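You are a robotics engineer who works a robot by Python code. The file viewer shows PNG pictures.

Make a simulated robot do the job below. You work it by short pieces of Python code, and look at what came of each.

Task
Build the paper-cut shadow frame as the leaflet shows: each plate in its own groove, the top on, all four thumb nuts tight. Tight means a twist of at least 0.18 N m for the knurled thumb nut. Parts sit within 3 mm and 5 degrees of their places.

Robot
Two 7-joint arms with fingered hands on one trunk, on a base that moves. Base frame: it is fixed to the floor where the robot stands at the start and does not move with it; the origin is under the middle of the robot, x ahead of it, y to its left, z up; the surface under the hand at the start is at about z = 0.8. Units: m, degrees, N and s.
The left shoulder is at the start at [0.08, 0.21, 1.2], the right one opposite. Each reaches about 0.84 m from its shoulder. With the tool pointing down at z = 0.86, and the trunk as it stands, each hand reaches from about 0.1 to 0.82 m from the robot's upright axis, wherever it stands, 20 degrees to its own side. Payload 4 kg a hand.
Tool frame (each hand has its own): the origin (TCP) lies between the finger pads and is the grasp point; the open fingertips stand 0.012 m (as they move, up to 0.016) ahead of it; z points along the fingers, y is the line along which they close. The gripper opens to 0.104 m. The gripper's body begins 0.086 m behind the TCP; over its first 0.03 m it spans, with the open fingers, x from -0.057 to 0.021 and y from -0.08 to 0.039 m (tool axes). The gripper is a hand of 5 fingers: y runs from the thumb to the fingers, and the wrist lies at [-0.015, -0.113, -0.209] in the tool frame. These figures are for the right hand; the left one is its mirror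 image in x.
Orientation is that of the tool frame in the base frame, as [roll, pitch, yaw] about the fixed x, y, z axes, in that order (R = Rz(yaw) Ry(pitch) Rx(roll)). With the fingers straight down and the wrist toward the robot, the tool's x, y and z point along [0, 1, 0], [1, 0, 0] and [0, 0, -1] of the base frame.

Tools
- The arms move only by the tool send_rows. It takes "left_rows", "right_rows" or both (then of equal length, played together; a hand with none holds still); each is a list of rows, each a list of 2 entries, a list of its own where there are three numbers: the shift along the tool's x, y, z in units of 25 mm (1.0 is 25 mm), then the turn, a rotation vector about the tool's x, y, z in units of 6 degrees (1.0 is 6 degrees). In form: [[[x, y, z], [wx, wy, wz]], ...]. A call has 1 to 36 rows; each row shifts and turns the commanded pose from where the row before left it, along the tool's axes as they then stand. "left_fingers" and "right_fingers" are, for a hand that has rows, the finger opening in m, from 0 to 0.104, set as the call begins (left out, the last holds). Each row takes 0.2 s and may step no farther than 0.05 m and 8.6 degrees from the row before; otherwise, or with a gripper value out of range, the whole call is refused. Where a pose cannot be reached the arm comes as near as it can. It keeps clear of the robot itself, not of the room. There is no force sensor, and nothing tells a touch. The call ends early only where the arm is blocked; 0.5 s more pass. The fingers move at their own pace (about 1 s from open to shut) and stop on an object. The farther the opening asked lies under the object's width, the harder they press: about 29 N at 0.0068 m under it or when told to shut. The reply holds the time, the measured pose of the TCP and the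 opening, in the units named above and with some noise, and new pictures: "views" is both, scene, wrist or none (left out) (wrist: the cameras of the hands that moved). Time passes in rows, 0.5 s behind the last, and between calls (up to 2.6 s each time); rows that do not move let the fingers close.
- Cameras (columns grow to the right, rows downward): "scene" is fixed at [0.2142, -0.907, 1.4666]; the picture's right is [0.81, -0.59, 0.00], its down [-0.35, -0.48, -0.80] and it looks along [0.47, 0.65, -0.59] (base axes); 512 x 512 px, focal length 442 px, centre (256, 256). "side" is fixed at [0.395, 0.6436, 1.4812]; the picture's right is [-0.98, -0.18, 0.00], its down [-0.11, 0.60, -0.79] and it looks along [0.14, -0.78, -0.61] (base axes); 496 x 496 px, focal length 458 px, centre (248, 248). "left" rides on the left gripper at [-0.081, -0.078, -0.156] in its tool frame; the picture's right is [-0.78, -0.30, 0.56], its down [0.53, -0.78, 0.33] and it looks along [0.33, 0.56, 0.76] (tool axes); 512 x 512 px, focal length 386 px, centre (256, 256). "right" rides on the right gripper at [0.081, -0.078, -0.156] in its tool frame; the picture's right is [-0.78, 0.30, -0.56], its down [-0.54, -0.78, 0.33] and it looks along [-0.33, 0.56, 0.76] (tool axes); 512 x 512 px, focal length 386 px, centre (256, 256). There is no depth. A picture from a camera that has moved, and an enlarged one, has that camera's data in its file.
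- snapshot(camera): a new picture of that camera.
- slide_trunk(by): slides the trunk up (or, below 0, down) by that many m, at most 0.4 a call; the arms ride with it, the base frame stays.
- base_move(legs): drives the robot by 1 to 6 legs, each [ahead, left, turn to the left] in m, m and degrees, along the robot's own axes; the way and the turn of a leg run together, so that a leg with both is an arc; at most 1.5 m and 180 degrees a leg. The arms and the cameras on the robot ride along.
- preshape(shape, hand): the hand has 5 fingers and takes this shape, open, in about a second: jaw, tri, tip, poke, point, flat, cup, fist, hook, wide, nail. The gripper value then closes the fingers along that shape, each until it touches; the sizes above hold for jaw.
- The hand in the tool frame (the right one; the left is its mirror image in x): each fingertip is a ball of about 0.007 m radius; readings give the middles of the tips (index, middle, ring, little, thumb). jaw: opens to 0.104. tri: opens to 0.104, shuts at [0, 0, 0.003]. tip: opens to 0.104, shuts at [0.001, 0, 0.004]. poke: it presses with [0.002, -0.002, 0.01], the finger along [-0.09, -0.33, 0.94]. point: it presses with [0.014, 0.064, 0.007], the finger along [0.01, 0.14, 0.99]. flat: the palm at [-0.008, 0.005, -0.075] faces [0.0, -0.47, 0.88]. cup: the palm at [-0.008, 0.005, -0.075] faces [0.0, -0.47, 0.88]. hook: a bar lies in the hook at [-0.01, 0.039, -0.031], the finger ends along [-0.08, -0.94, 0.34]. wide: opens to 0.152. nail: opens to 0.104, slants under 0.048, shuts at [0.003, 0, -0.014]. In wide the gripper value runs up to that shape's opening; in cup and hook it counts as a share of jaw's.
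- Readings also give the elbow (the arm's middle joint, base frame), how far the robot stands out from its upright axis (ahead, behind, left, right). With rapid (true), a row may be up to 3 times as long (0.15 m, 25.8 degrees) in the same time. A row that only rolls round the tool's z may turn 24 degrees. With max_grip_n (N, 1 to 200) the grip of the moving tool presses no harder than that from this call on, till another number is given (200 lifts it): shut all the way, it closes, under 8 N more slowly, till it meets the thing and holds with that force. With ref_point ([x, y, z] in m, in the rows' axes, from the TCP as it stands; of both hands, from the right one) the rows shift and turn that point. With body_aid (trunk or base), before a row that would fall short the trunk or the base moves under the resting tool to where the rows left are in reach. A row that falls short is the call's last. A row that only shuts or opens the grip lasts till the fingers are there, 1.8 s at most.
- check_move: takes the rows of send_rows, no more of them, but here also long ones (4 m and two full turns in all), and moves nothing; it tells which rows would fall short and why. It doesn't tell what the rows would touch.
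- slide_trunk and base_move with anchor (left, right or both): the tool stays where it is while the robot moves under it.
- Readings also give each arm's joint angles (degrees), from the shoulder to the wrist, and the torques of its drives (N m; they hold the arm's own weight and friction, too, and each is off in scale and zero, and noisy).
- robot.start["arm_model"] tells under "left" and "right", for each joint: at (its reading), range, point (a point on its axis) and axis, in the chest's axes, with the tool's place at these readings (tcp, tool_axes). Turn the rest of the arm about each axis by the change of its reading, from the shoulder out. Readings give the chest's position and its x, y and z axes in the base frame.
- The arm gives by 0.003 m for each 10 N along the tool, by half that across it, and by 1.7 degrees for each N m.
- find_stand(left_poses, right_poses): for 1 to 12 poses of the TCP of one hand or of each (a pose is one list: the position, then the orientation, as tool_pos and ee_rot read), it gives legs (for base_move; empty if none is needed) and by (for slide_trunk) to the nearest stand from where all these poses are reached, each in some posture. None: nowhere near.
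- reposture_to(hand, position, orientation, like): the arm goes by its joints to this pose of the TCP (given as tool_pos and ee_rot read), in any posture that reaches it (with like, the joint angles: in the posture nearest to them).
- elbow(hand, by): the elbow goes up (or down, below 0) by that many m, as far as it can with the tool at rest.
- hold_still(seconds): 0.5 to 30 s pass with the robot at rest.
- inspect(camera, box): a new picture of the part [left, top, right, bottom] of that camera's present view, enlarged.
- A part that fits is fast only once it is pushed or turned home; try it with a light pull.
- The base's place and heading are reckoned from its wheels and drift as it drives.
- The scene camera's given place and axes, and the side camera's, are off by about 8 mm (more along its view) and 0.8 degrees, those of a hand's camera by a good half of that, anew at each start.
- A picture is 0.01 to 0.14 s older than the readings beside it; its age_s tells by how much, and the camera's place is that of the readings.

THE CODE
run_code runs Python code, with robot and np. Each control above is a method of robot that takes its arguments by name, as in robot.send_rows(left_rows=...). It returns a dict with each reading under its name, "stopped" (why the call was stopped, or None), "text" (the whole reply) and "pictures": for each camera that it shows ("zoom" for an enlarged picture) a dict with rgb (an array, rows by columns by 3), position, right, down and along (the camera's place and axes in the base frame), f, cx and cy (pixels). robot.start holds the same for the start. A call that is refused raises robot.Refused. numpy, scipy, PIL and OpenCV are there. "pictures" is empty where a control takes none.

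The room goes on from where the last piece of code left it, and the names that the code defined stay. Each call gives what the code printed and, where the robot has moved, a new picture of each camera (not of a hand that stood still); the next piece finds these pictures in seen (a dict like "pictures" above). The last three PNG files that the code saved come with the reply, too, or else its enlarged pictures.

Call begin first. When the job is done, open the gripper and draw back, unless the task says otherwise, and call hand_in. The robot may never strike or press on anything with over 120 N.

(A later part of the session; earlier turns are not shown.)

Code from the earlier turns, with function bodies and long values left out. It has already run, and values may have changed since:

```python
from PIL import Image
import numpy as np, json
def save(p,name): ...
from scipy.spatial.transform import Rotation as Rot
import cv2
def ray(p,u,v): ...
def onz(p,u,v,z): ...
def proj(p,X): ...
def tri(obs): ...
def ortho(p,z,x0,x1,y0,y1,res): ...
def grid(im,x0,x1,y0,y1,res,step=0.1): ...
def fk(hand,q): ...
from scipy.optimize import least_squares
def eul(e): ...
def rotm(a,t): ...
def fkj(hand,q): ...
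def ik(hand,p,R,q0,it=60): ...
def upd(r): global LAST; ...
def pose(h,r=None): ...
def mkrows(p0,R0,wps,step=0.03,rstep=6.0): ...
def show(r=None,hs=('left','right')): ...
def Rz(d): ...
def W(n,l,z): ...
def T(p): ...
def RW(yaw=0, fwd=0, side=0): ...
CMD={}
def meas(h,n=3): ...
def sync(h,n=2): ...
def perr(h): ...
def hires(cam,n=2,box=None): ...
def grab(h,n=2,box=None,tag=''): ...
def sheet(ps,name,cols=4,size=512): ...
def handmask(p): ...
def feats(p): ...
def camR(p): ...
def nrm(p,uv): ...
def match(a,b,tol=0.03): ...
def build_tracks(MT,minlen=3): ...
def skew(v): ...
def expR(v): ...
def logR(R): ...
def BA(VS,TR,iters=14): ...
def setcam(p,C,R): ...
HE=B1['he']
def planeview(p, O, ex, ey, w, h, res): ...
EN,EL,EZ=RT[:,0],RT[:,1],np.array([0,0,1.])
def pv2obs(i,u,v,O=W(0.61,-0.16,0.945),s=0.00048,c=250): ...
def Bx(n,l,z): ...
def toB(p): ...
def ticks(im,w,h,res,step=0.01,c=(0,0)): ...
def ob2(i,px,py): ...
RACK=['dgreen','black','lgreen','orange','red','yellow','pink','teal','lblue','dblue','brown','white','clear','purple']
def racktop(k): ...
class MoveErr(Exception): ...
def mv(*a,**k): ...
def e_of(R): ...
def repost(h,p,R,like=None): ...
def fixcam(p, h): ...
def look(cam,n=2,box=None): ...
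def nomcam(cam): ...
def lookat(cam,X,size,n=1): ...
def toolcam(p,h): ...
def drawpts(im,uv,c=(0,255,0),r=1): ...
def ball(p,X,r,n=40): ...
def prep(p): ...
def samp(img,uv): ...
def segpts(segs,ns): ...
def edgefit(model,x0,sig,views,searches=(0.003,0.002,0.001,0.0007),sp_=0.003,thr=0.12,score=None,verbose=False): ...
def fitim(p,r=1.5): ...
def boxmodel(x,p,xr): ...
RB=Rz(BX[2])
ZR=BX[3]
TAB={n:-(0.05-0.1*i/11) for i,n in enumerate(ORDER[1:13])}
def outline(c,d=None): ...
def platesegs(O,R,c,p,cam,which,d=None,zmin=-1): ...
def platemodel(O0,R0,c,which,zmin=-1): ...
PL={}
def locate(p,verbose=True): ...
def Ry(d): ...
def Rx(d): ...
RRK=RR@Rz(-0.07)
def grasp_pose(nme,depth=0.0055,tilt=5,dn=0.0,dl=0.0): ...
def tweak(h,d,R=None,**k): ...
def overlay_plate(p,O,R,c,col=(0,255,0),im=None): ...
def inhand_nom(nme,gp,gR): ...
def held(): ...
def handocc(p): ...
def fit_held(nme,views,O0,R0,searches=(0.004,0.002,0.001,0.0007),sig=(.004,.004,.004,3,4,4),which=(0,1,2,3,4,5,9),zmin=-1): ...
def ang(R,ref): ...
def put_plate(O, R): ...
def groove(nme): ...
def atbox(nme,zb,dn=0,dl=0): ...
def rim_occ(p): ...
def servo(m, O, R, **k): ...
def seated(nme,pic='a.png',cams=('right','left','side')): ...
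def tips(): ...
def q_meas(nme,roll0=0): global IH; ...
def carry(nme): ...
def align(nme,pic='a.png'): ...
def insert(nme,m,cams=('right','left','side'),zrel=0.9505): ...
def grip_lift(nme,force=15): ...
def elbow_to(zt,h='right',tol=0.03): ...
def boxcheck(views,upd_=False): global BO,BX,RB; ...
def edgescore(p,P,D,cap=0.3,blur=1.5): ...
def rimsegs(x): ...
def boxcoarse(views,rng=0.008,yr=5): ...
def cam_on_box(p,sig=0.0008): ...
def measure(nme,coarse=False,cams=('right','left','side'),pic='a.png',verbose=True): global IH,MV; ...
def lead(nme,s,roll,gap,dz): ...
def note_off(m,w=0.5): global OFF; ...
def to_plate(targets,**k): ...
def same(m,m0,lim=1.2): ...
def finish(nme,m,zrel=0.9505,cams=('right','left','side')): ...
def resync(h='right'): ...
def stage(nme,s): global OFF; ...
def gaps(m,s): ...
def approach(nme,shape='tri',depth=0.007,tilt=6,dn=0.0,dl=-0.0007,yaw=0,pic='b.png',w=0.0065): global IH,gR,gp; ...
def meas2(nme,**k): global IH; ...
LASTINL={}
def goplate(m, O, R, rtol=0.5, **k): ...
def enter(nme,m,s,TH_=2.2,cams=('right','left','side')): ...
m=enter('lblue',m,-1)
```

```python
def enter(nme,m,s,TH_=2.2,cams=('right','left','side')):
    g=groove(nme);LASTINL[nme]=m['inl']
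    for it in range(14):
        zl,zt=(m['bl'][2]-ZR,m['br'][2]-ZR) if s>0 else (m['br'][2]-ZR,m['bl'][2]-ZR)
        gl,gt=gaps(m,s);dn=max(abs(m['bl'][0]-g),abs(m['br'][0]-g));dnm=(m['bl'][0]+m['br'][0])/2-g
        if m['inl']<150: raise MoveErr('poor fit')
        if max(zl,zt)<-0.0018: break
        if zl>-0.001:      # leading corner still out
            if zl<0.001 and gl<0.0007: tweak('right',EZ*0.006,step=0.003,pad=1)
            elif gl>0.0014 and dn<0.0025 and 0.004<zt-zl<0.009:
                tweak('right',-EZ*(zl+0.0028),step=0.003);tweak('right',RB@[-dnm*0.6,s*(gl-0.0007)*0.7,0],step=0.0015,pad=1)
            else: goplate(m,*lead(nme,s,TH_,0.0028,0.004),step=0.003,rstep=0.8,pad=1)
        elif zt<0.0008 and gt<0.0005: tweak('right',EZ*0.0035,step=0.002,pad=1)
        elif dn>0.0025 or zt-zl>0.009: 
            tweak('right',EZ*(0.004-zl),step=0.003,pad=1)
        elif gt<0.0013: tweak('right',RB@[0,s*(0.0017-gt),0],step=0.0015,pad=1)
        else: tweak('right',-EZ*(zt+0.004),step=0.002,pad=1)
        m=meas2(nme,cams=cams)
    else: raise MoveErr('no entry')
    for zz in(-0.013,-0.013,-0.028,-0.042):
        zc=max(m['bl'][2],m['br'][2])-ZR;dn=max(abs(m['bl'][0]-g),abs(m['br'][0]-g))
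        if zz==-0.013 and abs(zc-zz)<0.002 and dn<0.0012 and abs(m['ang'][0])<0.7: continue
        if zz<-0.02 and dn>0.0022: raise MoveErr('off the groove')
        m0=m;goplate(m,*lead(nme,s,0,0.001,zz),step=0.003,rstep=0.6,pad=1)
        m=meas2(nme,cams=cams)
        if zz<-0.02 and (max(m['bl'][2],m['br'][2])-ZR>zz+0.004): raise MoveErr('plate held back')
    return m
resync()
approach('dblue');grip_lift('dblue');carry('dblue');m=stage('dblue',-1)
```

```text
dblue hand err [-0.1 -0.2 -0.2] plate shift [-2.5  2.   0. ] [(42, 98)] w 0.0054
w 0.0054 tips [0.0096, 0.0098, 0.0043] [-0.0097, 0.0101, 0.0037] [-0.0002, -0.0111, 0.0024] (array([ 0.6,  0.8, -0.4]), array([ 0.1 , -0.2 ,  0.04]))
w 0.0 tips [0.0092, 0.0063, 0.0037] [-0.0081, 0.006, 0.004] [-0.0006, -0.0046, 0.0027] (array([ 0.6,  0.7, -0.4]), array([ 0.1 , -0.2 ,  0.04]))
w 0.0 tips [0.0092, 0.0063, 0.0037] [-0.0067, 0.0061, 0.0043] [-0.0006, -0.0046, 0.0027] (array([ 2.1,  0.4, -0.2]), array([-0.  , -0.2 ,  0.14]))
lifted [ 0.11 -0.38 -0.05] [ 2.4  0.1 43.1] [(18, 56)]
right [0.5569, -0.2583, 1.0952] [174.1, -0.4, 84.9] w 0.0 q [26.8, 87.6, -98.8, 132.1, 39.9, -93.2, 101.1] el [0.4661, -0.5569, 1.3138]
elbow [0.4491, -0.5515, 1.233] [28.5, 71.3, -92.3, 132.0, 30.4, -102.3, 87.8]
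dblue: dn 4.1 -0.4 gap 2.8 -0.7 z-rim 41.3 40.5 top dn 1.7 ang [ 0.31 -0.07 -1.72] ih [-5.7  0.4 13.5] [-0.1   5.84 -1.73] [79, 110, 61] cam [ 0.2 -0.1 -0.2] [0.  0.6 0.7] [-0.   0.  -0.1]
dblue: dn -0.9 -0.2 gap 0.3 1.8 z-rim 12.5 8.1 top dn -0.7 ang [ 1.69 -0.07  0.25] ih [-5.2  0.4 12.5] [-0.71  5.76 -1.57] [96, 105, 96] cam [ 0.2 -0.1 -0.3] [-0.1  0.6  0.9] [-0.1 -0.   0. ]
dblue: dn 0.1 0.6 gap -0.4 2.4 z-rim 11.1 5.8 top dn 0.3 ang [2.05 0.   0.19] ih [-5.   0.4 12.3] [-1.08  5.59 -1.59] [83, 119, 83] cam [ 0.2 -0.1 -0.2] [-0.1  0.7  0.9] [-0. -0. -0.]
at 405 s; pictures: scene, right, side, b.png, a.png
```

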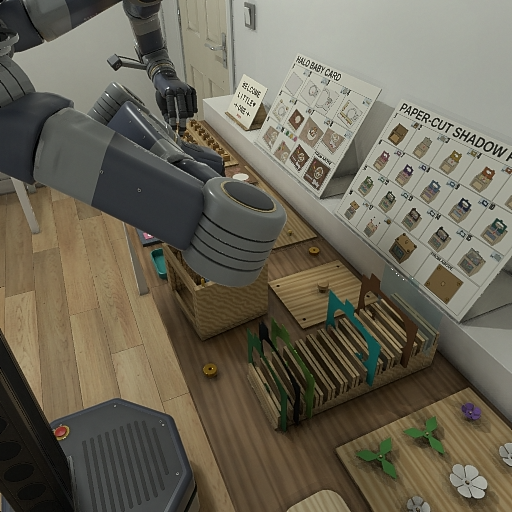

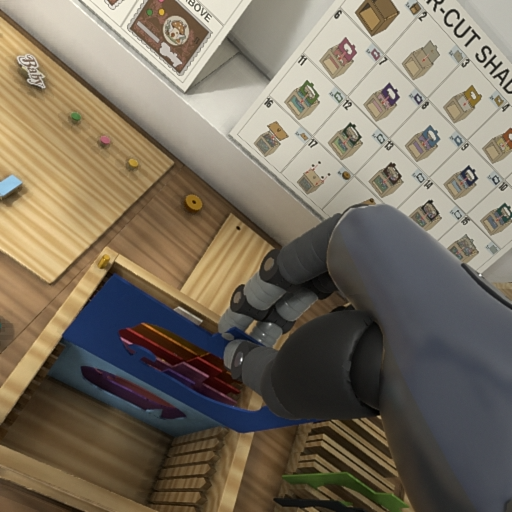

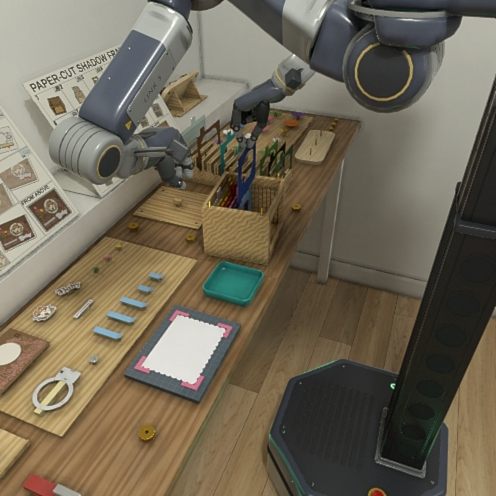

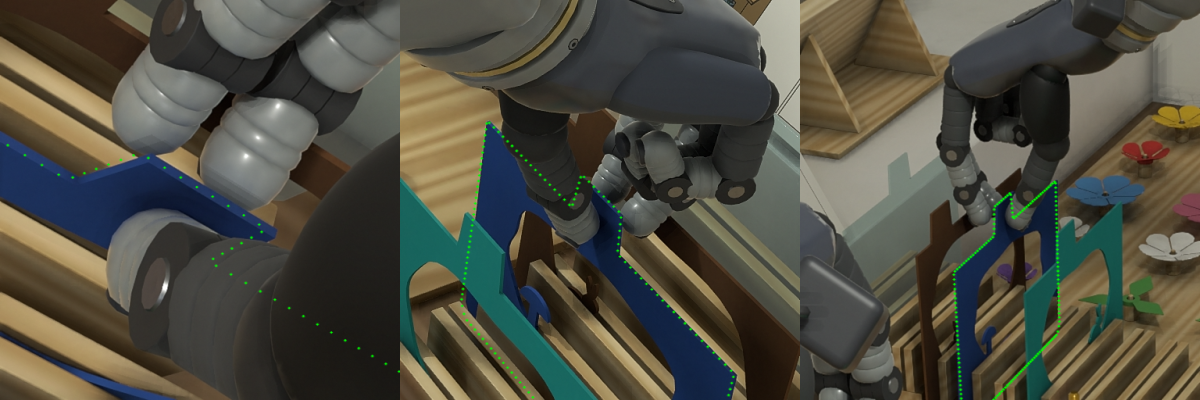

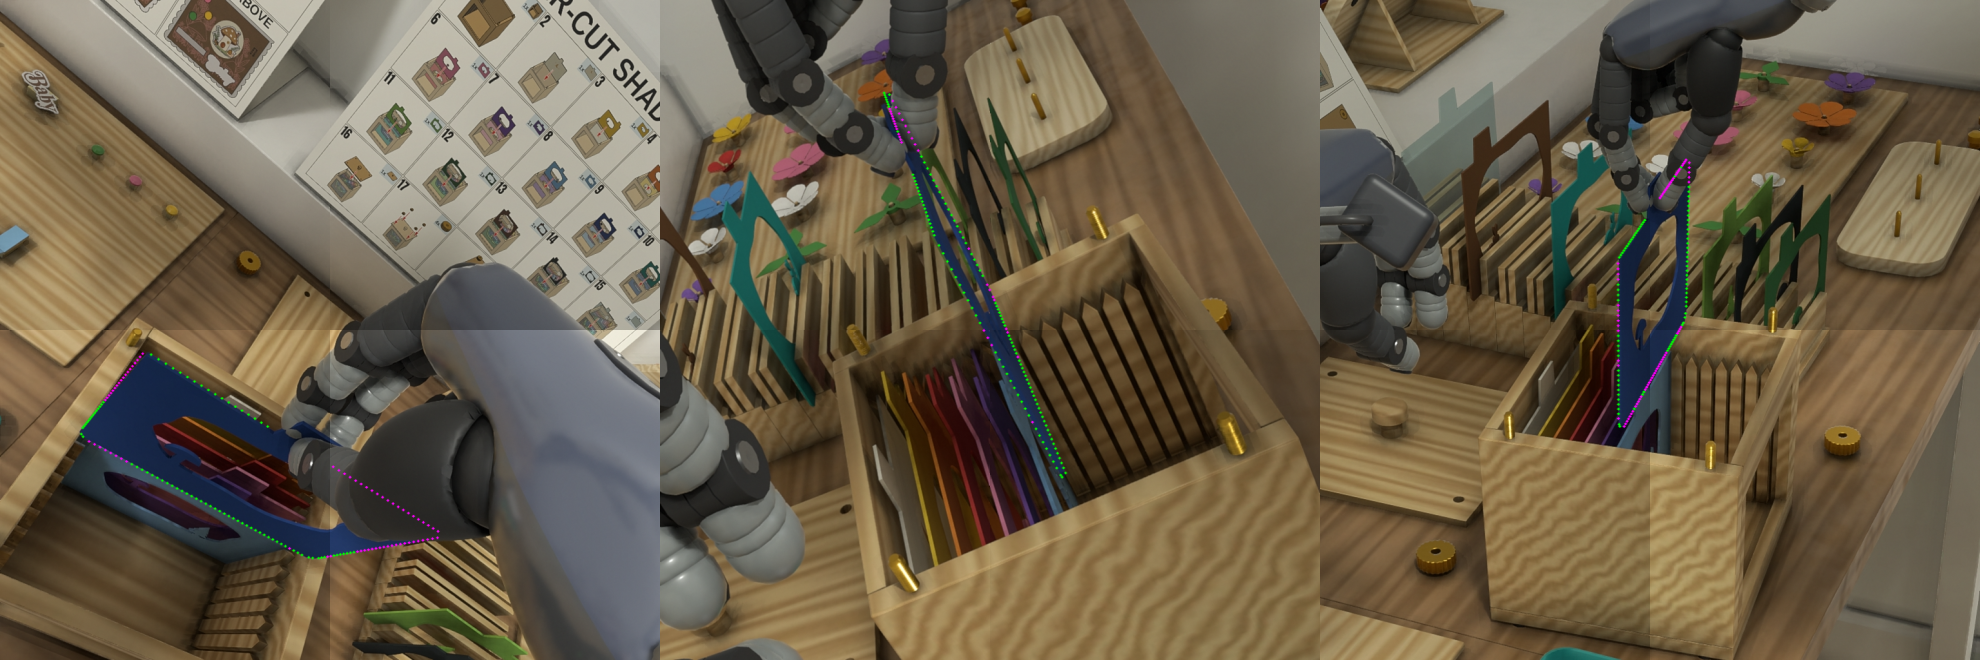

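```python
for nme in ('teal','lgreen','dgreen','brown','black','clear'):
    k=RACK.index(nme);O,R=PL[nme];O=O.copy();O[2]=racktop(k)[2]+0.0005;a=ang(R,RRK);PL[nme]=(O,RRK@Ry(a[1] if nme=='black' else 0))
m=enter('dblue',m,-1);finish('dblue',m)
```

```text
dblue: dn -0.1 -0.1 gap 0.4 1.6 z-rim 3.2 0.3 top dn -0.3 ang [ 1.11 -0.14 -0.  ] ih [-2.9  0.3 11.2] [-2.03  5.5  -1.73] [88, 100, 68] cam [ 0.2 -0.2 -0.2] [-0.   0.6  0.8] [-0.  -0.1 -0.1]
dblue: dn -0.1 -0.1 gap 0.4 1.6 z-rim 3.2 0.4 top dn -0.3 ang [ 1.07 -0.14 -0.01] ih [-2.9  0.3 11.2] [-2.07  5.5  -1.73] [90, 96, 66] cam [ 0.2 -0.1 -0.2] [-0.   0.6  0.8] [-0.  -0.1 -0.1]
dblue: dn -0.5 -0.1 gap -0.3 2.5 z-rim 9.0 1.9 top dn -0.4 ang [ 2.71 -0.08  0.14] ih [-4.8  0.4 12.1] [-1.44  5.51 -1.63] [90, 119, 88] cam [ 0.2 -0.1 -0.2] [-0.   0.6  0.8] [-0. -0. -0.]
dblue: dn 0.3 0.5 gap 0.9 1.1 z-rim 4.8 -0.1 top dn 0.3 ang [ 1.86 -0.07  0.08] ih [-3.   0.3 11.1] [-2.23  5.47 -1.63] [88, 116, 78] cam [ 0.2 -0.  -0.1] [-0.1  0.6  0.8] [-0.  -0.1 -0.1]
dblue: dn 0.3 0.5 gap 0.9 1.2 z-rim 4.8 -0.3 top dn 0.3 ang [ 1.95 -0.08  0.08] ih [-3.1  0.3 11.2] [-2.14  5.47 -1.63] [91, 115, 75] cam [ 0.2 -0.  -0.1] [-0.1  0.6  0.8] [-0.  -0.1 -0.1]
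dblue: dn -0.8 -0.2 gap -0.9 3.1 z-rim 9.2 1.6 top dn -0.6 ang [ 2.9  -0.05  0.22] ih [-5.2  0.4 12.2] [-1.22  5.48 -1.6 ] [87, 115, 95] cam [ 0.3 -0.1 -0.2] [-0.   0.6  0.9] [-0. -0. -0.]
dblue: dn -0.8 -0.2 gap -0.9 3.1 z-rim 9.2 1.6 top dn -0.6 ang [ 2.89 -0.05  0.21] ih [-5.2  0.4 12.2] [-1.23  5.47 -1.6 ] [87, 114, 96] cam [ 0.3 -0.1 -0.2] [-0.   0.6  0.9] [-0. -0. -0.]
dblue: dn 0.3 0.7 gap 0.6 1.5 z-rim 4.3 -2.1 top dn 0.4 ang [ 2.45 -0.07  0.13] ih [-3.8  0.3 11.5] [-1.66  5.45 -1.63] [86, 115, 76] cam [ 0.2 -0.1 -0.1] [-0.1  0.6  0.9] [-0.  -0.1 -0.1]
dblue: dn 0.2 0.4 gap 1.1 1.0 z-rim 4.8 -0.2 top dn 0.1 ang [ 1.9  -0.11  0.07] ih [-2.6  0.3 10.9] [-2.2   5.41 -1.63] [90, 103, 64] cam [ 0.2  0.  -0. ] [-0.   0.6  0.8] [-0.  -0.1 -0.1]
dblue: dn -0.6 -0.0 gap 0.4 1.7 z-rim 8.8 2.7 top dn -0.3 ang [ 2.33 -0.01  0.22] ih [-4.1  0.5 11.9] [-1.78  5.52 -1.57] [82, 119, 89] cam [ 0.2 -0.1 -0.2] [-0.1  0.6  0.8] [-0. -0. -0.]
dblue: dn -0.2 0.3 gap 0.4 1.8 z-rim 4.3 -3.6 top dn -0.0 ang [ 3.02 -0.05  0.2 ] ih [-5.1  0.4 11.8] [-1.07  5.46 -1.58] [74, 118, 83] cam [ 0.2 -0.1 -0.1] [-0.1  0.6  0.9] [-0.  -0.1 -0.1]
dblue: dn -0.2 0.3 gap 0.4 1.8 z-rim 4.3 -3.7 top dn -0.0 ang [ 3.07 -0.06  0.2 ] ih [-5.2  0.4 11.8] [-1.02  5.46 -1.58] [75, 119, 83] cam [ 0.2 -0.1 -0.1] [-0.1  0.6  0.9] [-0.  -0.1 -0.1]
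dblue: dn -0.0 0.6 gap 2.1 0.2 z-rim 4.9 -4.7 top dn 0.3 ang [ 3.67 -0.01  0.26] ih [-6.   0.5 11.6] [-0.43  5.52 -1.58] [87, 120, 91] cam [ 0.2 -0.1 -0.2] [-0.1  0.5  0.9] [-0.  -0.1 -0.1]
dblue: dn -0.4 0.5 gap 1.9 0.3 z-rim 12.0 3.4 top dn -0.1 ang [ 3.3  -0.1   0.32] ih [-5.8  0.4 12.5] [-0.82  5.42 -1.51] [92, 123, 96] cam [ 0.2 -0.1 -0.2] [0.  0.6 0.8] [-0. -0. -0.]
dblue: dn -0.1 1.2 gap -1.0 3.1 z-rim 11.1 4.5 top dn 0.1 ang [ 2.52 -0.26  0.51] ih [-5.7  0.4 12.5] [-0.85  5.41 -1.32] [91, 134, 91] cam [ 0.3 -0.1 -0.2] [-0.2  0.4  0.9] [-0. -0. -0.]
dblue: dn -1.0 0.4 gap 0.2 2.0 z-rim 5.7 -2.2 top dn -0.5 ang [ 3.04 -0.14  0.53] ih [-6.1  0.4 11.7] [-0.39  5.47 -1.31] [67, 122, 89] cam [ 0.2 -0.1 -0.1] [-0.   0.7  0.8] [-0.  -0.1 -0.1]
dblue: dn -0.5 0.9 gap 1.7 0.6 z-rim 5.6 -2.4 top dn -0.2 ang [ 3.07 -0.18  0.53] ih [-6.1  0.4 11.7] [-0.35  5.46 -1.33] [88, 128, 89] cam [ 0.2 -0.1 -0.3] [-0.1  0.6  0.8] [-0.  -0.1 -0.1]
dblue: dn -1.1 0.4 gap 1.5 0.8 z-rim -3.4 -12.0 top dn -0.5 ang [ 3.28 -0.08  0.59] ih [-6.2  0.6 11.4] [-0.15  5.54 -1.25] [82, 124, 96] cam [ 0.2 -0.  -0.2] [-0.   0.5  0.9] [ 0. -0. -0.]
Traceback (most recent call last):
  File "code64", line 4, in <module>
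    m=enter('dblue',m,-1);finish('dblue',m)
  File "code63", line 20, in enter
    else: raise MoveErr('no entry')
          ^^^^^^^^^^^^^^^^^^^^^^^^^
MoveErr: no entry
at 420 s; pictures: scene, right, side, a.png
```

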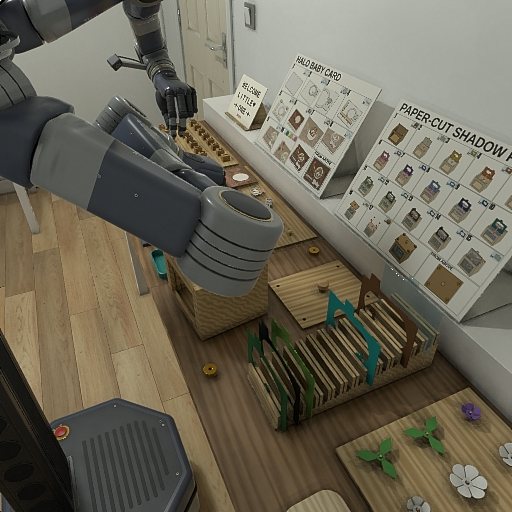

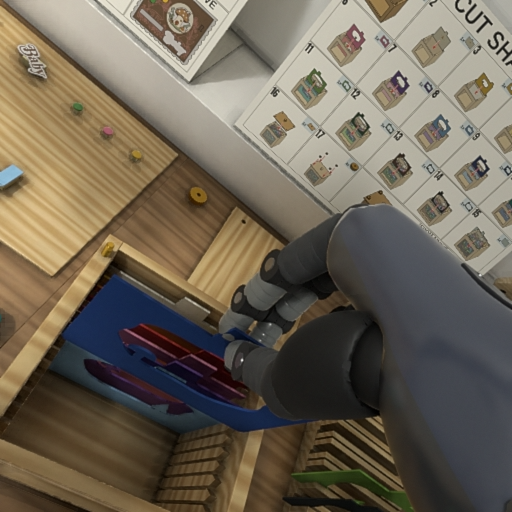

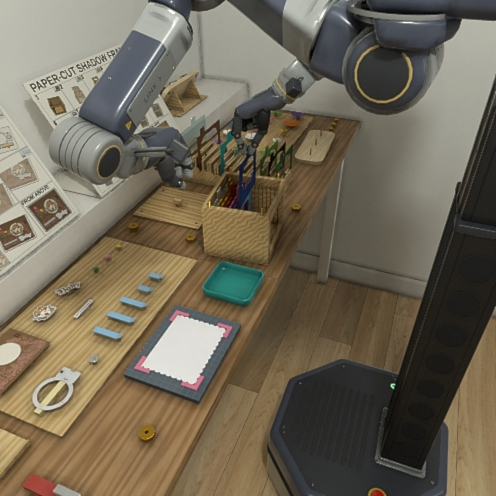

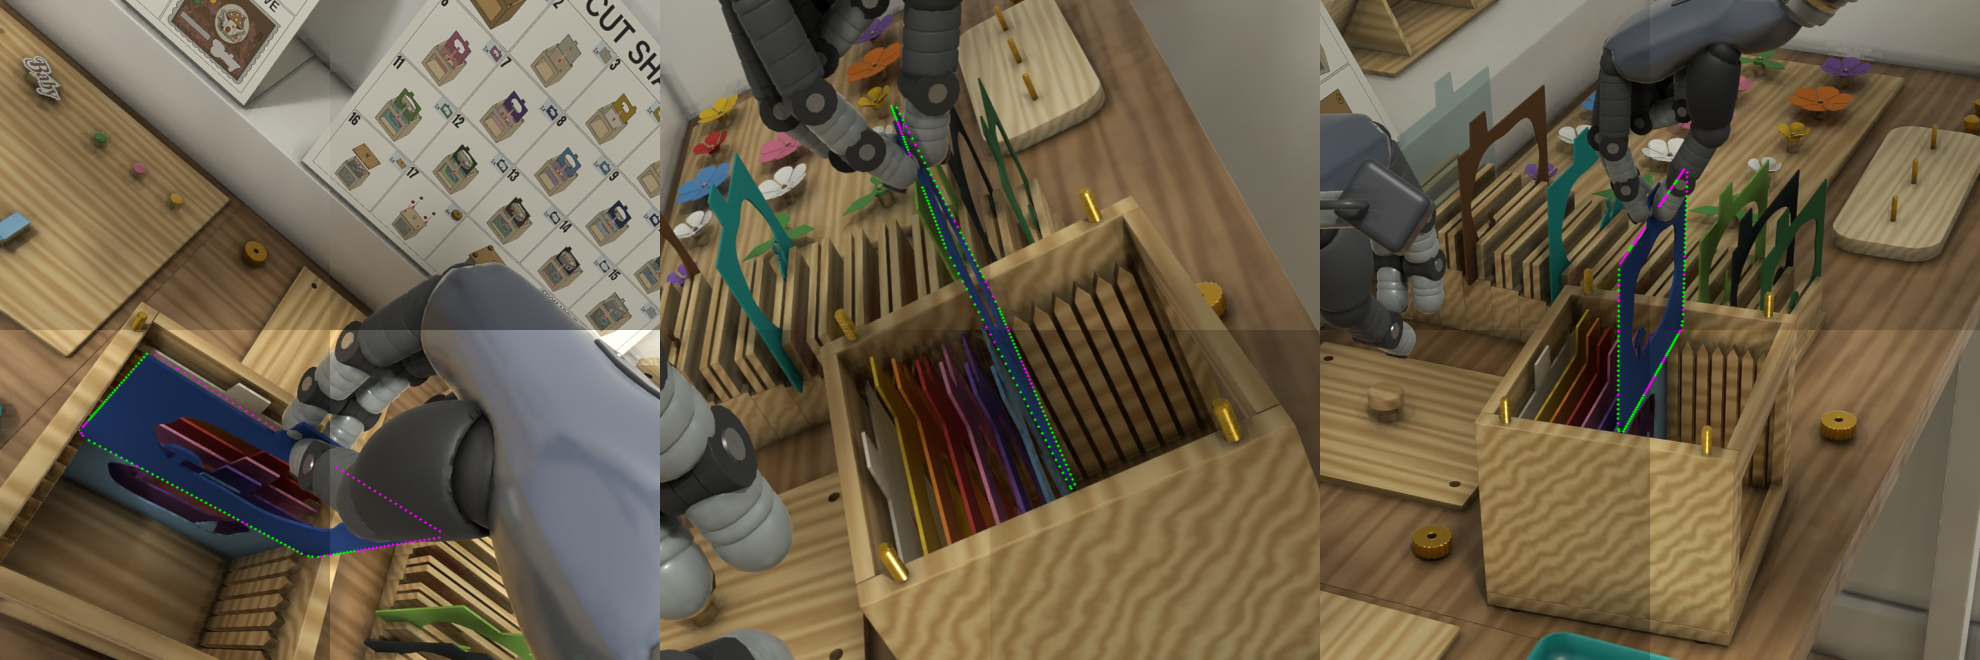

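```python
def bright(im,g=0.6): return (255*(np.asarray(im)/255.)**g).astype(np.uint8)
p=MV[0];im=bright(p['rgb']);uv,tg,ok=p['fit'];drawpts(im,uv,(0,255,0),0.8);drawpts(im,tg,(255,0,0),0.8)
Image.fromarray(cv2.resize(im[500:900,90:620],None,fx=3,fy=3,interpolation=cv2.INTER_CUBIC)).save('a.png')
boxcheck([lookat('side',Bx(0,0,0.9),0.26,2)]);tips()
```

```text
box shift [-0.1  0.   0. ] yaw 0.02 [(277, 346)]
w 0.0 tips [0.0077, 0.0057, 0.003] [-0.0103, 0.0061, 0.0037] [-0.001, -0.0045, 0.003] (array([0. , 0.6, 0.6]), array([0.18, 0.16, 0.42]))
at 420 s; pictures: a.png
```

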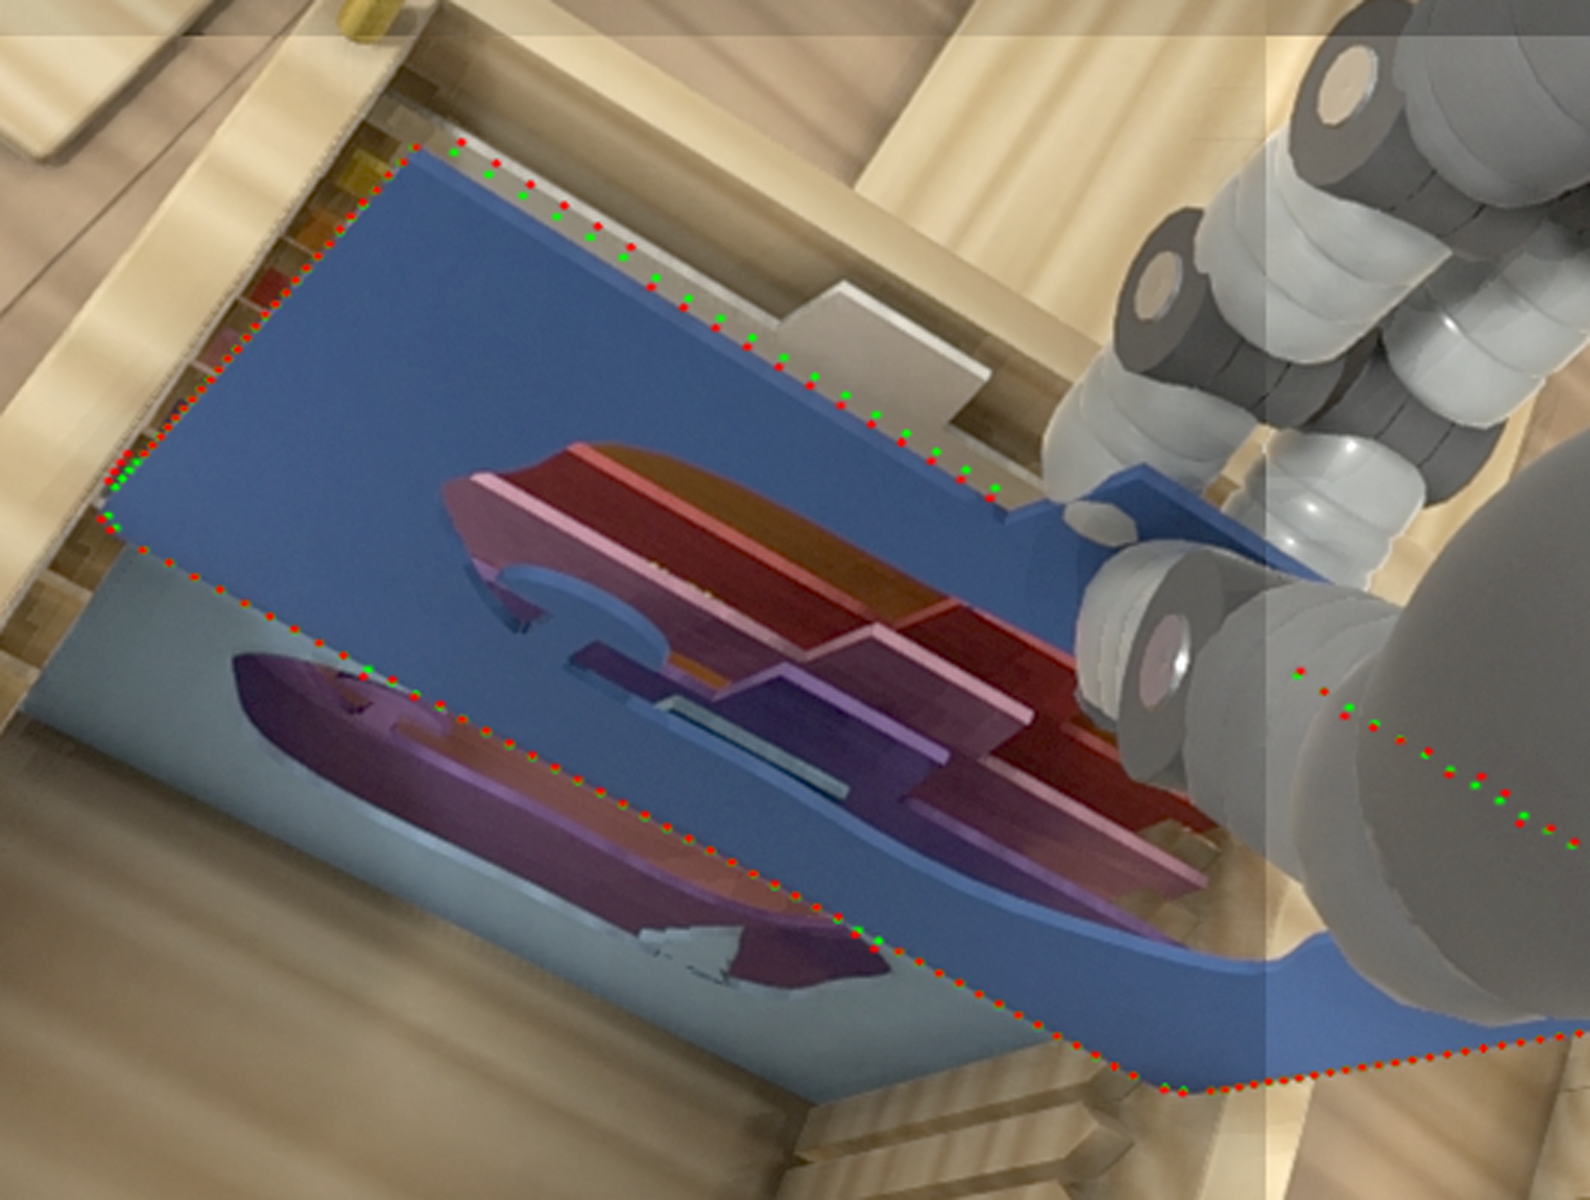

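```python
def handocc(p):
    if p['cam']=='right':
        m=np.full(p['rgb'].shape[:2],255,np.uint8);s=p['f']/386.55
        P=np.array([[512,290],[440,235],[385,198],[335,203],[262,270],[222,318],[214,365],[246,394],[270,413],[292,421],[383,413],[395,512],[512,512]],float)
        cv2.fillPoly(m,[((P-256)*s+[p['cx'],p['cy']]).astype(np.int32)],0);p['mask']=m
    return p
def colfeat(lg):
    v=np.log(np.maximum(lg**2,4));mu=v.mean(-1,keepdims=True);return np.concatenate([(v-mu)/0.16,mu/0.55],-1)
def fit_held(nme,views,O0,R0,searches=(0.004,0.002,0.001,0.0007),sig=(.004,.004,.004,3,4,4),which=(0,1,2,3,4,5,9),zmin=-1,colour=True):
    sig=np.array(sig,float);x=np.zeros(6);mdl=platemodel(O0,R0,TAB[nme],list(which),zmin)
    for p in views: handocc(p);prep(p)
    for S in searches:
        O,R=O0+R0@x[:3],R0@expR(np.radians(x[3:6]));data=[]
        for p in views:
            segs=mdl(x,p,x)
            if not segs: continue
            ns=[max(2,int(np.linalg.norm(b-a)/0.003)) for a,b in segs];P,D=segpts(segs,ns)
            uv=proj(p,P);t=proj(p,P+D*1e-3)-uv;t/=np.linalg.norm(t,axis=1,keepdims=True);nn=np.c_[-t[:,1],t[:,0]]
            inw=np.cross(D,R[:,0]);nn*=np.sign(((proj(p,P+inw*1e-3)-uv)*nn).sum(1))[:,None]   # nn points into the plate
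            sc=p['f']/np.median((P-p['position'])@p['along']);K=int(max(3,S*sc))+4;ks=np.arange(-K,K+0.01,0.5)
            pts=uv[:,None]+ks[None,:,None]*nn[:,None];prof=np.mean([samp(p['lg'],pts+a*t[:,None]) for a in(-2,0,2)],0)
            ok=samp(p['m'],pts[:,K:-K]).min(1)>200
            if 'occ' in p: ok&=~p['occ'](P)
            g=np.linalg.norm(prof[:,4:]-prof[:,:-4],axis=2)/2;gs=g.copy();kk=ks[2:-2]
            if colour and nme!='clear':
                q=proj(p,P+inw*0.005)[None];okq=ok&(samp(p['m'],q)[0]>200)
                if okq.sum()>8:
                    c0=np.median(colfeat(samp(p['lg'],q)[0][okq]),0);sim=np.exp(-0.5*((colfeat(prof)-c0)**2).sum(-1)/1.5)
                    sp=np.pad(sim,((0,0),(4,4)),mode='edge');n=len(kk)
                    ins=np.mean([sp[:,6+d:6+d+n] for d in(3,4,5,6)],0);outs=np.mean([sp[:,6-d:6-d+n] for d in(3,4,5,6)],0)
                    gs=np.minimum(g,0.8)*(0.03+np.clip(ins-outs,0,1))+0.02*g
            gw=gs*np.exp(-0.5*(kk/(K*0.9))**2);j=np.clip(gw.argmax(1),2,len(kk)-3);i=np.arange(len(j))
            j=j-2+np.stack([g[i,j+d] for d in(-2,-1,0,1,2)],1).argmax(1);j=np.clip(j,1,len(kk)-2)
            a,b,c=g[i,j-1],g[i,j],g[i,j+1];off=kk[j]+0.5*np.clip(0.5*(a-c)/np.minimum(a-2*b+c,-1e-6),-1,1)
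            ok&=(gs[i,j]>0.04)&(b>0.1)&(j>1)&(j<len(kk)-2)
            data.append((p,ns,ok,uv+off[:,None]*nn,nn,sc))
        xr=x.copy()
        def res(y):
            r=[]
            for p,ns,ok,tg,nn,sc in data:
                P,_=segpts(mdl(y*sig,p,xr),ns);e=((proj(p,P)-tg)*nn).sum(1)[ok]/sc;c=max(S/4,0.00018)
                r.append(np.sign(e)*np.sqrt(np.log1p((e/c)**2))*c/max(c,0.0005))
            return np.concatenate(r+[y])
        s=least_squares(res,x/sig,max_nfev=12);x=s.x*sig
    info=[]
    for p,ns,ok,tg,nn,sc in data:
        P,_=segpts(mdl(x,p,xr),ns);e=((proj(p,P)-tg)*nn).sum(1)/sc;p['fit']=(proj(p,P),tg,ok&(abs(e)<0.0004));info.append((int(p['fit'][2].sum()),len(e)))
    for p in views: p.setdefault('fit',(np.zeros((1,2)),np.zeros((1,2)),np.zeros(1,bool)))
    return O0+R0@x[:3],R0@expR(np.radians(x[3:6])),None,info
m=measure('dblue');m=measure('dblue');m=measure('dblue',coarse=True)
```

```text
dblue: dn -1.0 0.7 gap 1.8 0.5 z-rim -4.8 -12.5 top dn -0.8 ang [ 2.94 -0.35  0.62] ih [-5.9  0.2 12.3] [-0.5   5.28 -1.2 ] [117, 94, 109] cam [ 0.3 -0.  -0.2] [-0.   0.5  0.9] [ 0.  -0.  -0.1]
dblue: dn -0.9 0.7 gap 1.8 0.4 z-rim -4.9 -12.5 top dn -0.7 ang [ 2.91 -0.35  0.61] ih [-5.9  0.2 12.3] [-0.53  5.28 -1.21] [118, 93, 111] cam [ 0.3 -0.  -0.2] [-0.   0.5  0.9] [ 0.  -0.  -0.1]
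dblue: dn -0.9 0.7 gap 1.8 0.4 z-rim -4.9 -12.5 top dn -0.7 ang [ 2.9  -0.36  0.6 ] ih [-5.9  0.2 12.3] [-0.53  5.28 -1.21] [119, 95, 112] cam [ 0.3 -0.  -0.2] [-0.   0.5  0.9] [ 0.  -0.  -0.1]
at 420 s; pictures: a.png
```

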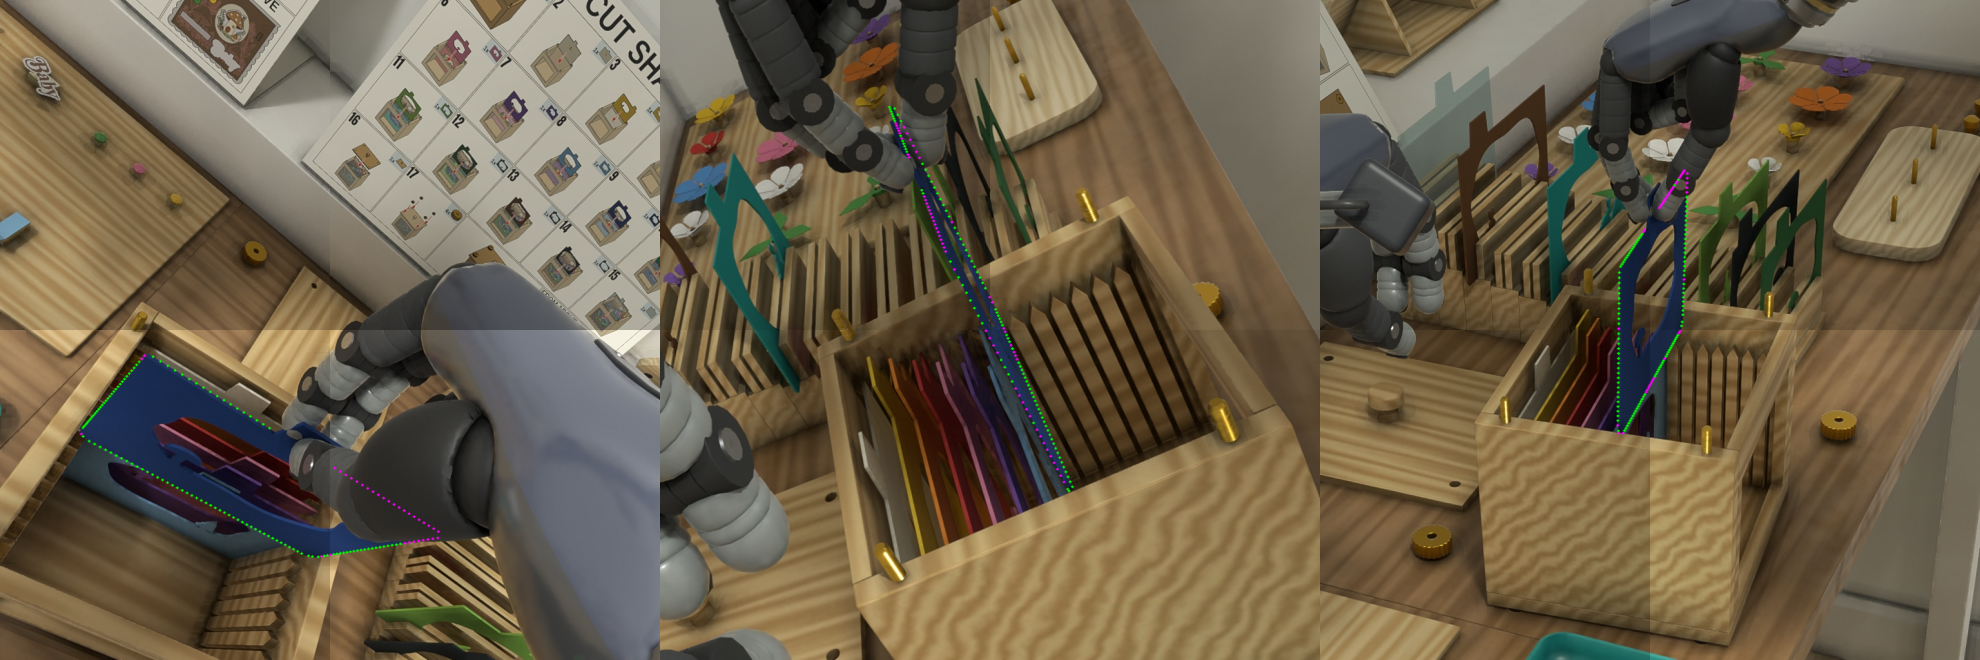

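```python
m=enter('dblue',m,-1);finish('dblue',m)
```

```text
dblue: dn 0.5 1.0 gap 0.9 1.1 z-rim -12.9 -13.7 top dn 0.0 ang [ 0.29 -0.4   0.17] ih [-5.9  0.2 12.4] [-0.51  5.28 -1.21] [121, 83, 96] cam [ 0.2 -0.2 -0.2] [-0.   0.4  0.8] [-0. -0. -0.]
dblue: dn -0.0 0.5 gap 0.5 1.5 z-rim -27.6 -28.5 top dn -0.4 ang [ 0.33 -0.33  0.2 ] ih [-6.   0.3 12.3] [-0.48  5.3  -1.19] [110, 88, 80] cam [ 0.2 -0.1 -0. ] [-0.1  0.5  0.9] [-0. -0. -0.]
dblue: dn -0.1 0.4 gap 1.0 1.0 z-rim -41.0 -42.0 top dn -0.6 ang [ 0.37 -0.4   0.2 ] ih [-6.   0.3 12.4] [-0.43  5.23 -1.18] [105, 83, 73] cam [ 0.2 -0.1  0.1] [-0.1  0.4  0.9] [-0.1  0.  -0. ]
dblue seated: d [ 0.2  0.7 -0.4] ang [0.02 0.05 0.08] [(77, 84), (55, 84), (48, 84)]
box shift [-0.1  0.1  0. ] yaw 0.03 [(290, 346)]
at 431 s; pictures: scene, right, side, a.png
```

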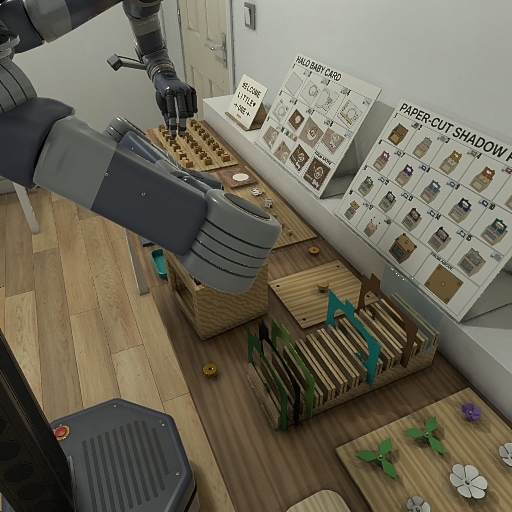

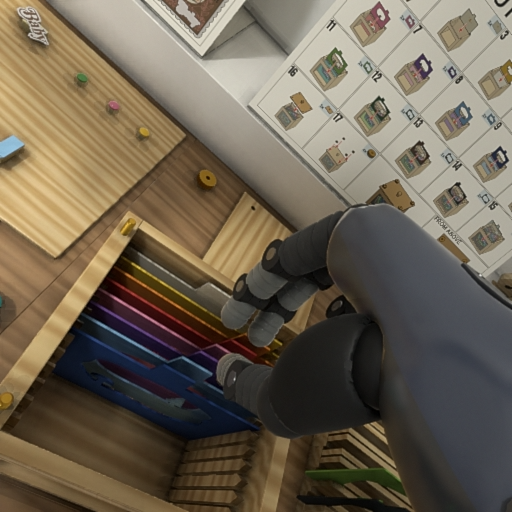

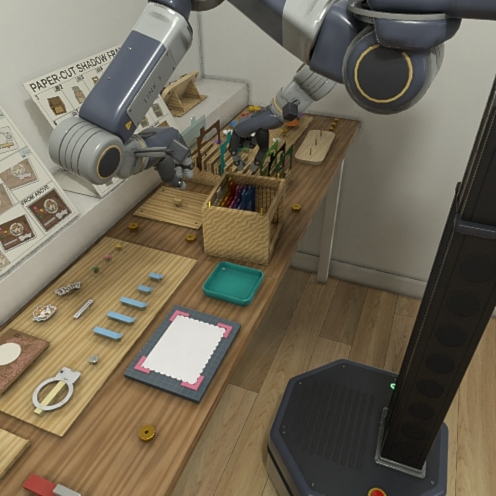

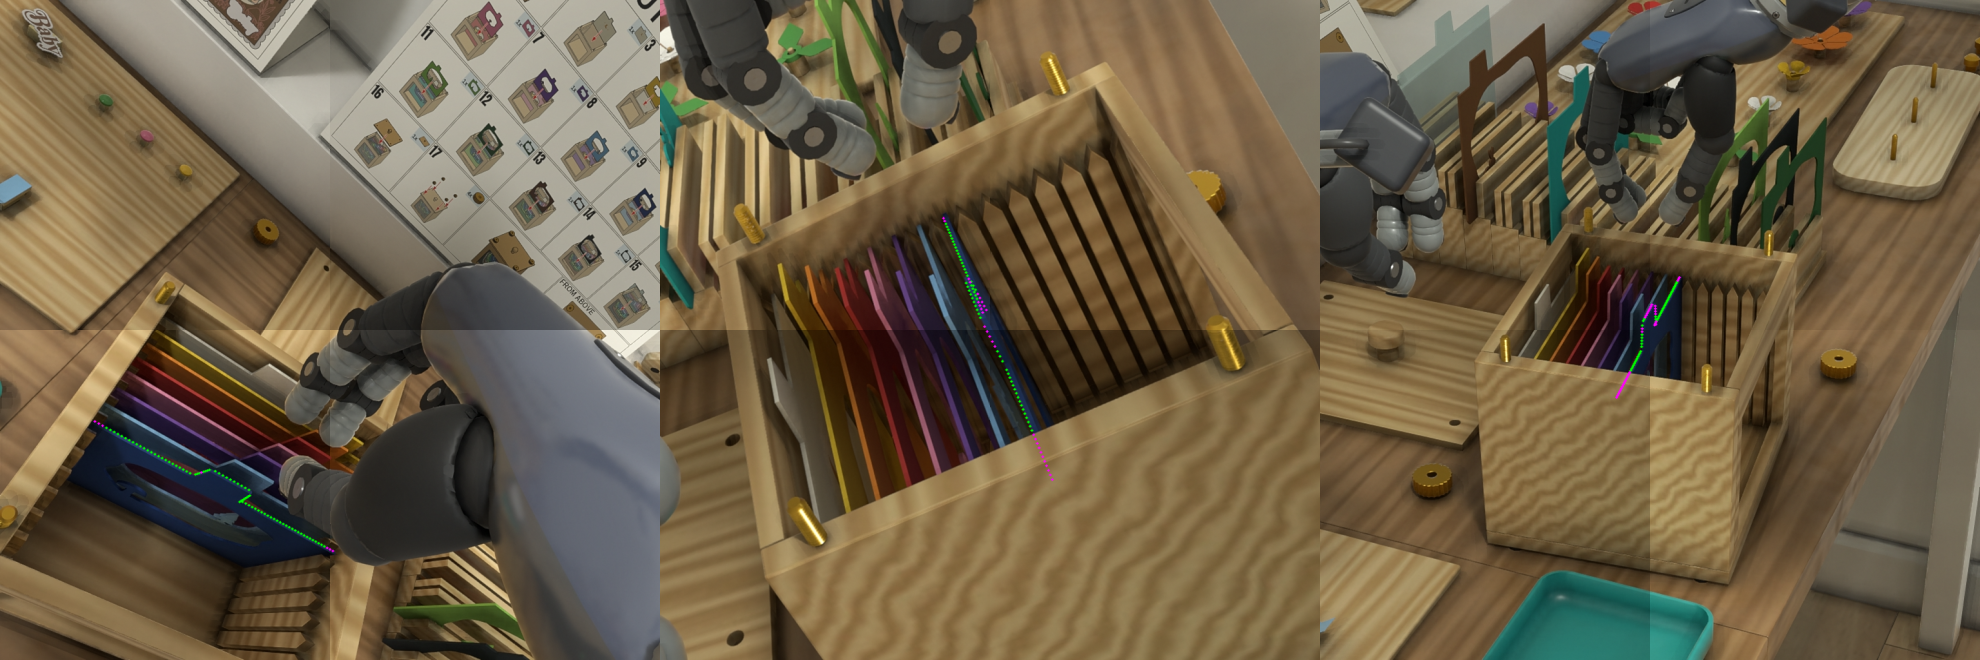

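```python
sync('left',1)
def campose(h,C,target,uv,up_roll):
    # tool pose that puts the camera at C with target at pixel uv; up_roll: turn about the line of sight
    d=np.array(target)-C;d/=np.linalg.norm(d);a=np.array([(uv[0]-256)/386.55,(uv[1]-256)/386.55,1]);a/=np.linalg.norm(a)
    Rc=Rot.align_vectors([d,-EZ],[a,[np.sin(np.radians(up_roll)),np.cos(np.radians(up_roll)),0]],weights=[1e4,1])[0].as_matrix()
    tR=Rc@HE[h][1].T;return C-tR@HE[h][0],tR
c=nomcam('left');print(proj(c,Bx(-0.04,0,0.97)),camR(c).T@-EZ)
for Cn,Cl,Cz in ((0.70,0.2,1.2),(0.68,0.2,1.17),(0.72,0.18,1.2)):
  for roll in (0,15,30,45):
    p,R=campose('left',W(Cn,Cl,Cz),Bx(-0.04,0,0.97),(400,230),roll)
    rows=mkrows(*CMD['left'],[(p,R)])
    t=robot.check_move(left_rows=rows)['text'];print(Cn,Cl,Cz,roll,T(p),T(p+R@[0.015,-0.113,-0.209]),t.split('\n')[0][:150])
```

```text
[369.0368 217.4508] [0.4995 0.7173 0.4858]
0.7 0.2 1.2 0 [0.718  0.0575 1.07  ] [0.8065 0.2472 1.1834] every row is in reach
0.7 0.2 1.2 15 [0.7233 0.0455 1.0855] [0.813  0.2327 1.2019] every row is in reach
0.7 0.2 1.2 30 [0.7239 0.0343 1.1025] [0.8139 0.2192 1.2224] every row is in reach
0.7 0.2 1.2 45 [0.7197 0.0245 1.1204] [0.809  0.2074 1.2439] every row is in reach
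0.68 0.2 1.17 0 [0.7029 0.0523 1.0467] [0.7838 0.2515 1.1491] every row is in reach
0.68 0.2 1.17 15 [0.7091 0.0413 1.0627] [0.7913 0.2383 1.1682] every row is in reach
0.68 0.2 1.17 30 [0.7105 0.0311 1.0802] [0.7932 0.2259 1.1893] every row is in reach
0.68 0.2 1.17 45 [0.7071 0.0219 1.0986] [0.7892 0.2149 1.2114] every row is in reach
0.72 0.18 1.2 0 [0.7288 0.038  1.0685] [0.8296 0.2199 1.1844] every row is in reach
0.72 0.18 1.2 15 [0.7332 0.0255 1.0838] [0.835  0.2048 1.2028] every row is in reach
0.72 0.18 1.2 30 [0.7329 0.0141 1.1007] [0.8349 0.1911 1.2231] every row is in reach
0.72 0.18 1.2 45 [0.7279 0.0044 1.1185] [0.829  0.1793 1.2444] every row is in reach
at 432 s; pictures: scene, side
```

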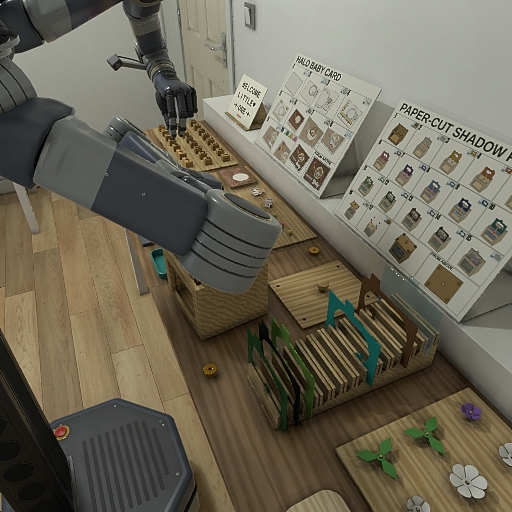

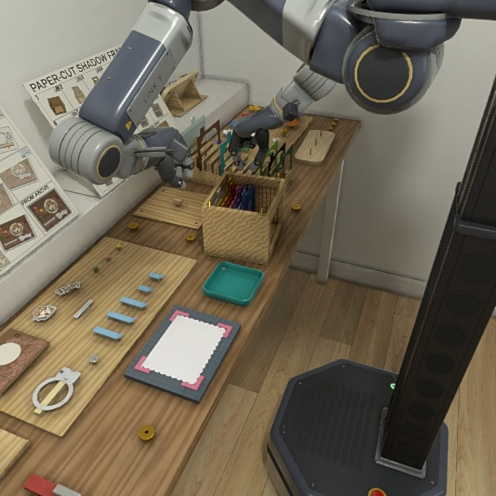

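```python
mv('left',campose('left',W(0.72,0.18,1.2),Bx(-0.04,0,0.97),(400,230),30),step=0.02,rstep=4,pad=2)
z1=look('left');locate(z1);print(cam_on_box(z1));LCAM=(z1['position'],camR(z1));show()
save(dict(rgb=fitim(z1)),'a.png')
```

```text
locate left 21 / 24 [ 0.3  0.6 -0.2] [-0.07 -0.01 -0.03]
(array([-0. , -0.9, -0.9]), 259)
left [0.7249, -0.1201, 1.0995] [149.8, 3.5, -34.0] w 0.0071 q [-3.5, 95.9, 143.7, 41.4, -94.9, -115.3, -134.3] el [0.5985, -0.0306, 1.3746]
right [0.5564, -0.2552, 1.0107] [174.2, -0.8, 86.2] w 0.0109 q [34.3, 63.1, -112.2, 126.4, 12.8, -89.8, 91.1] el [0.4168, -0.5637, 1.1995]
at 435 s; pictures: scene, left, side, a.png
```

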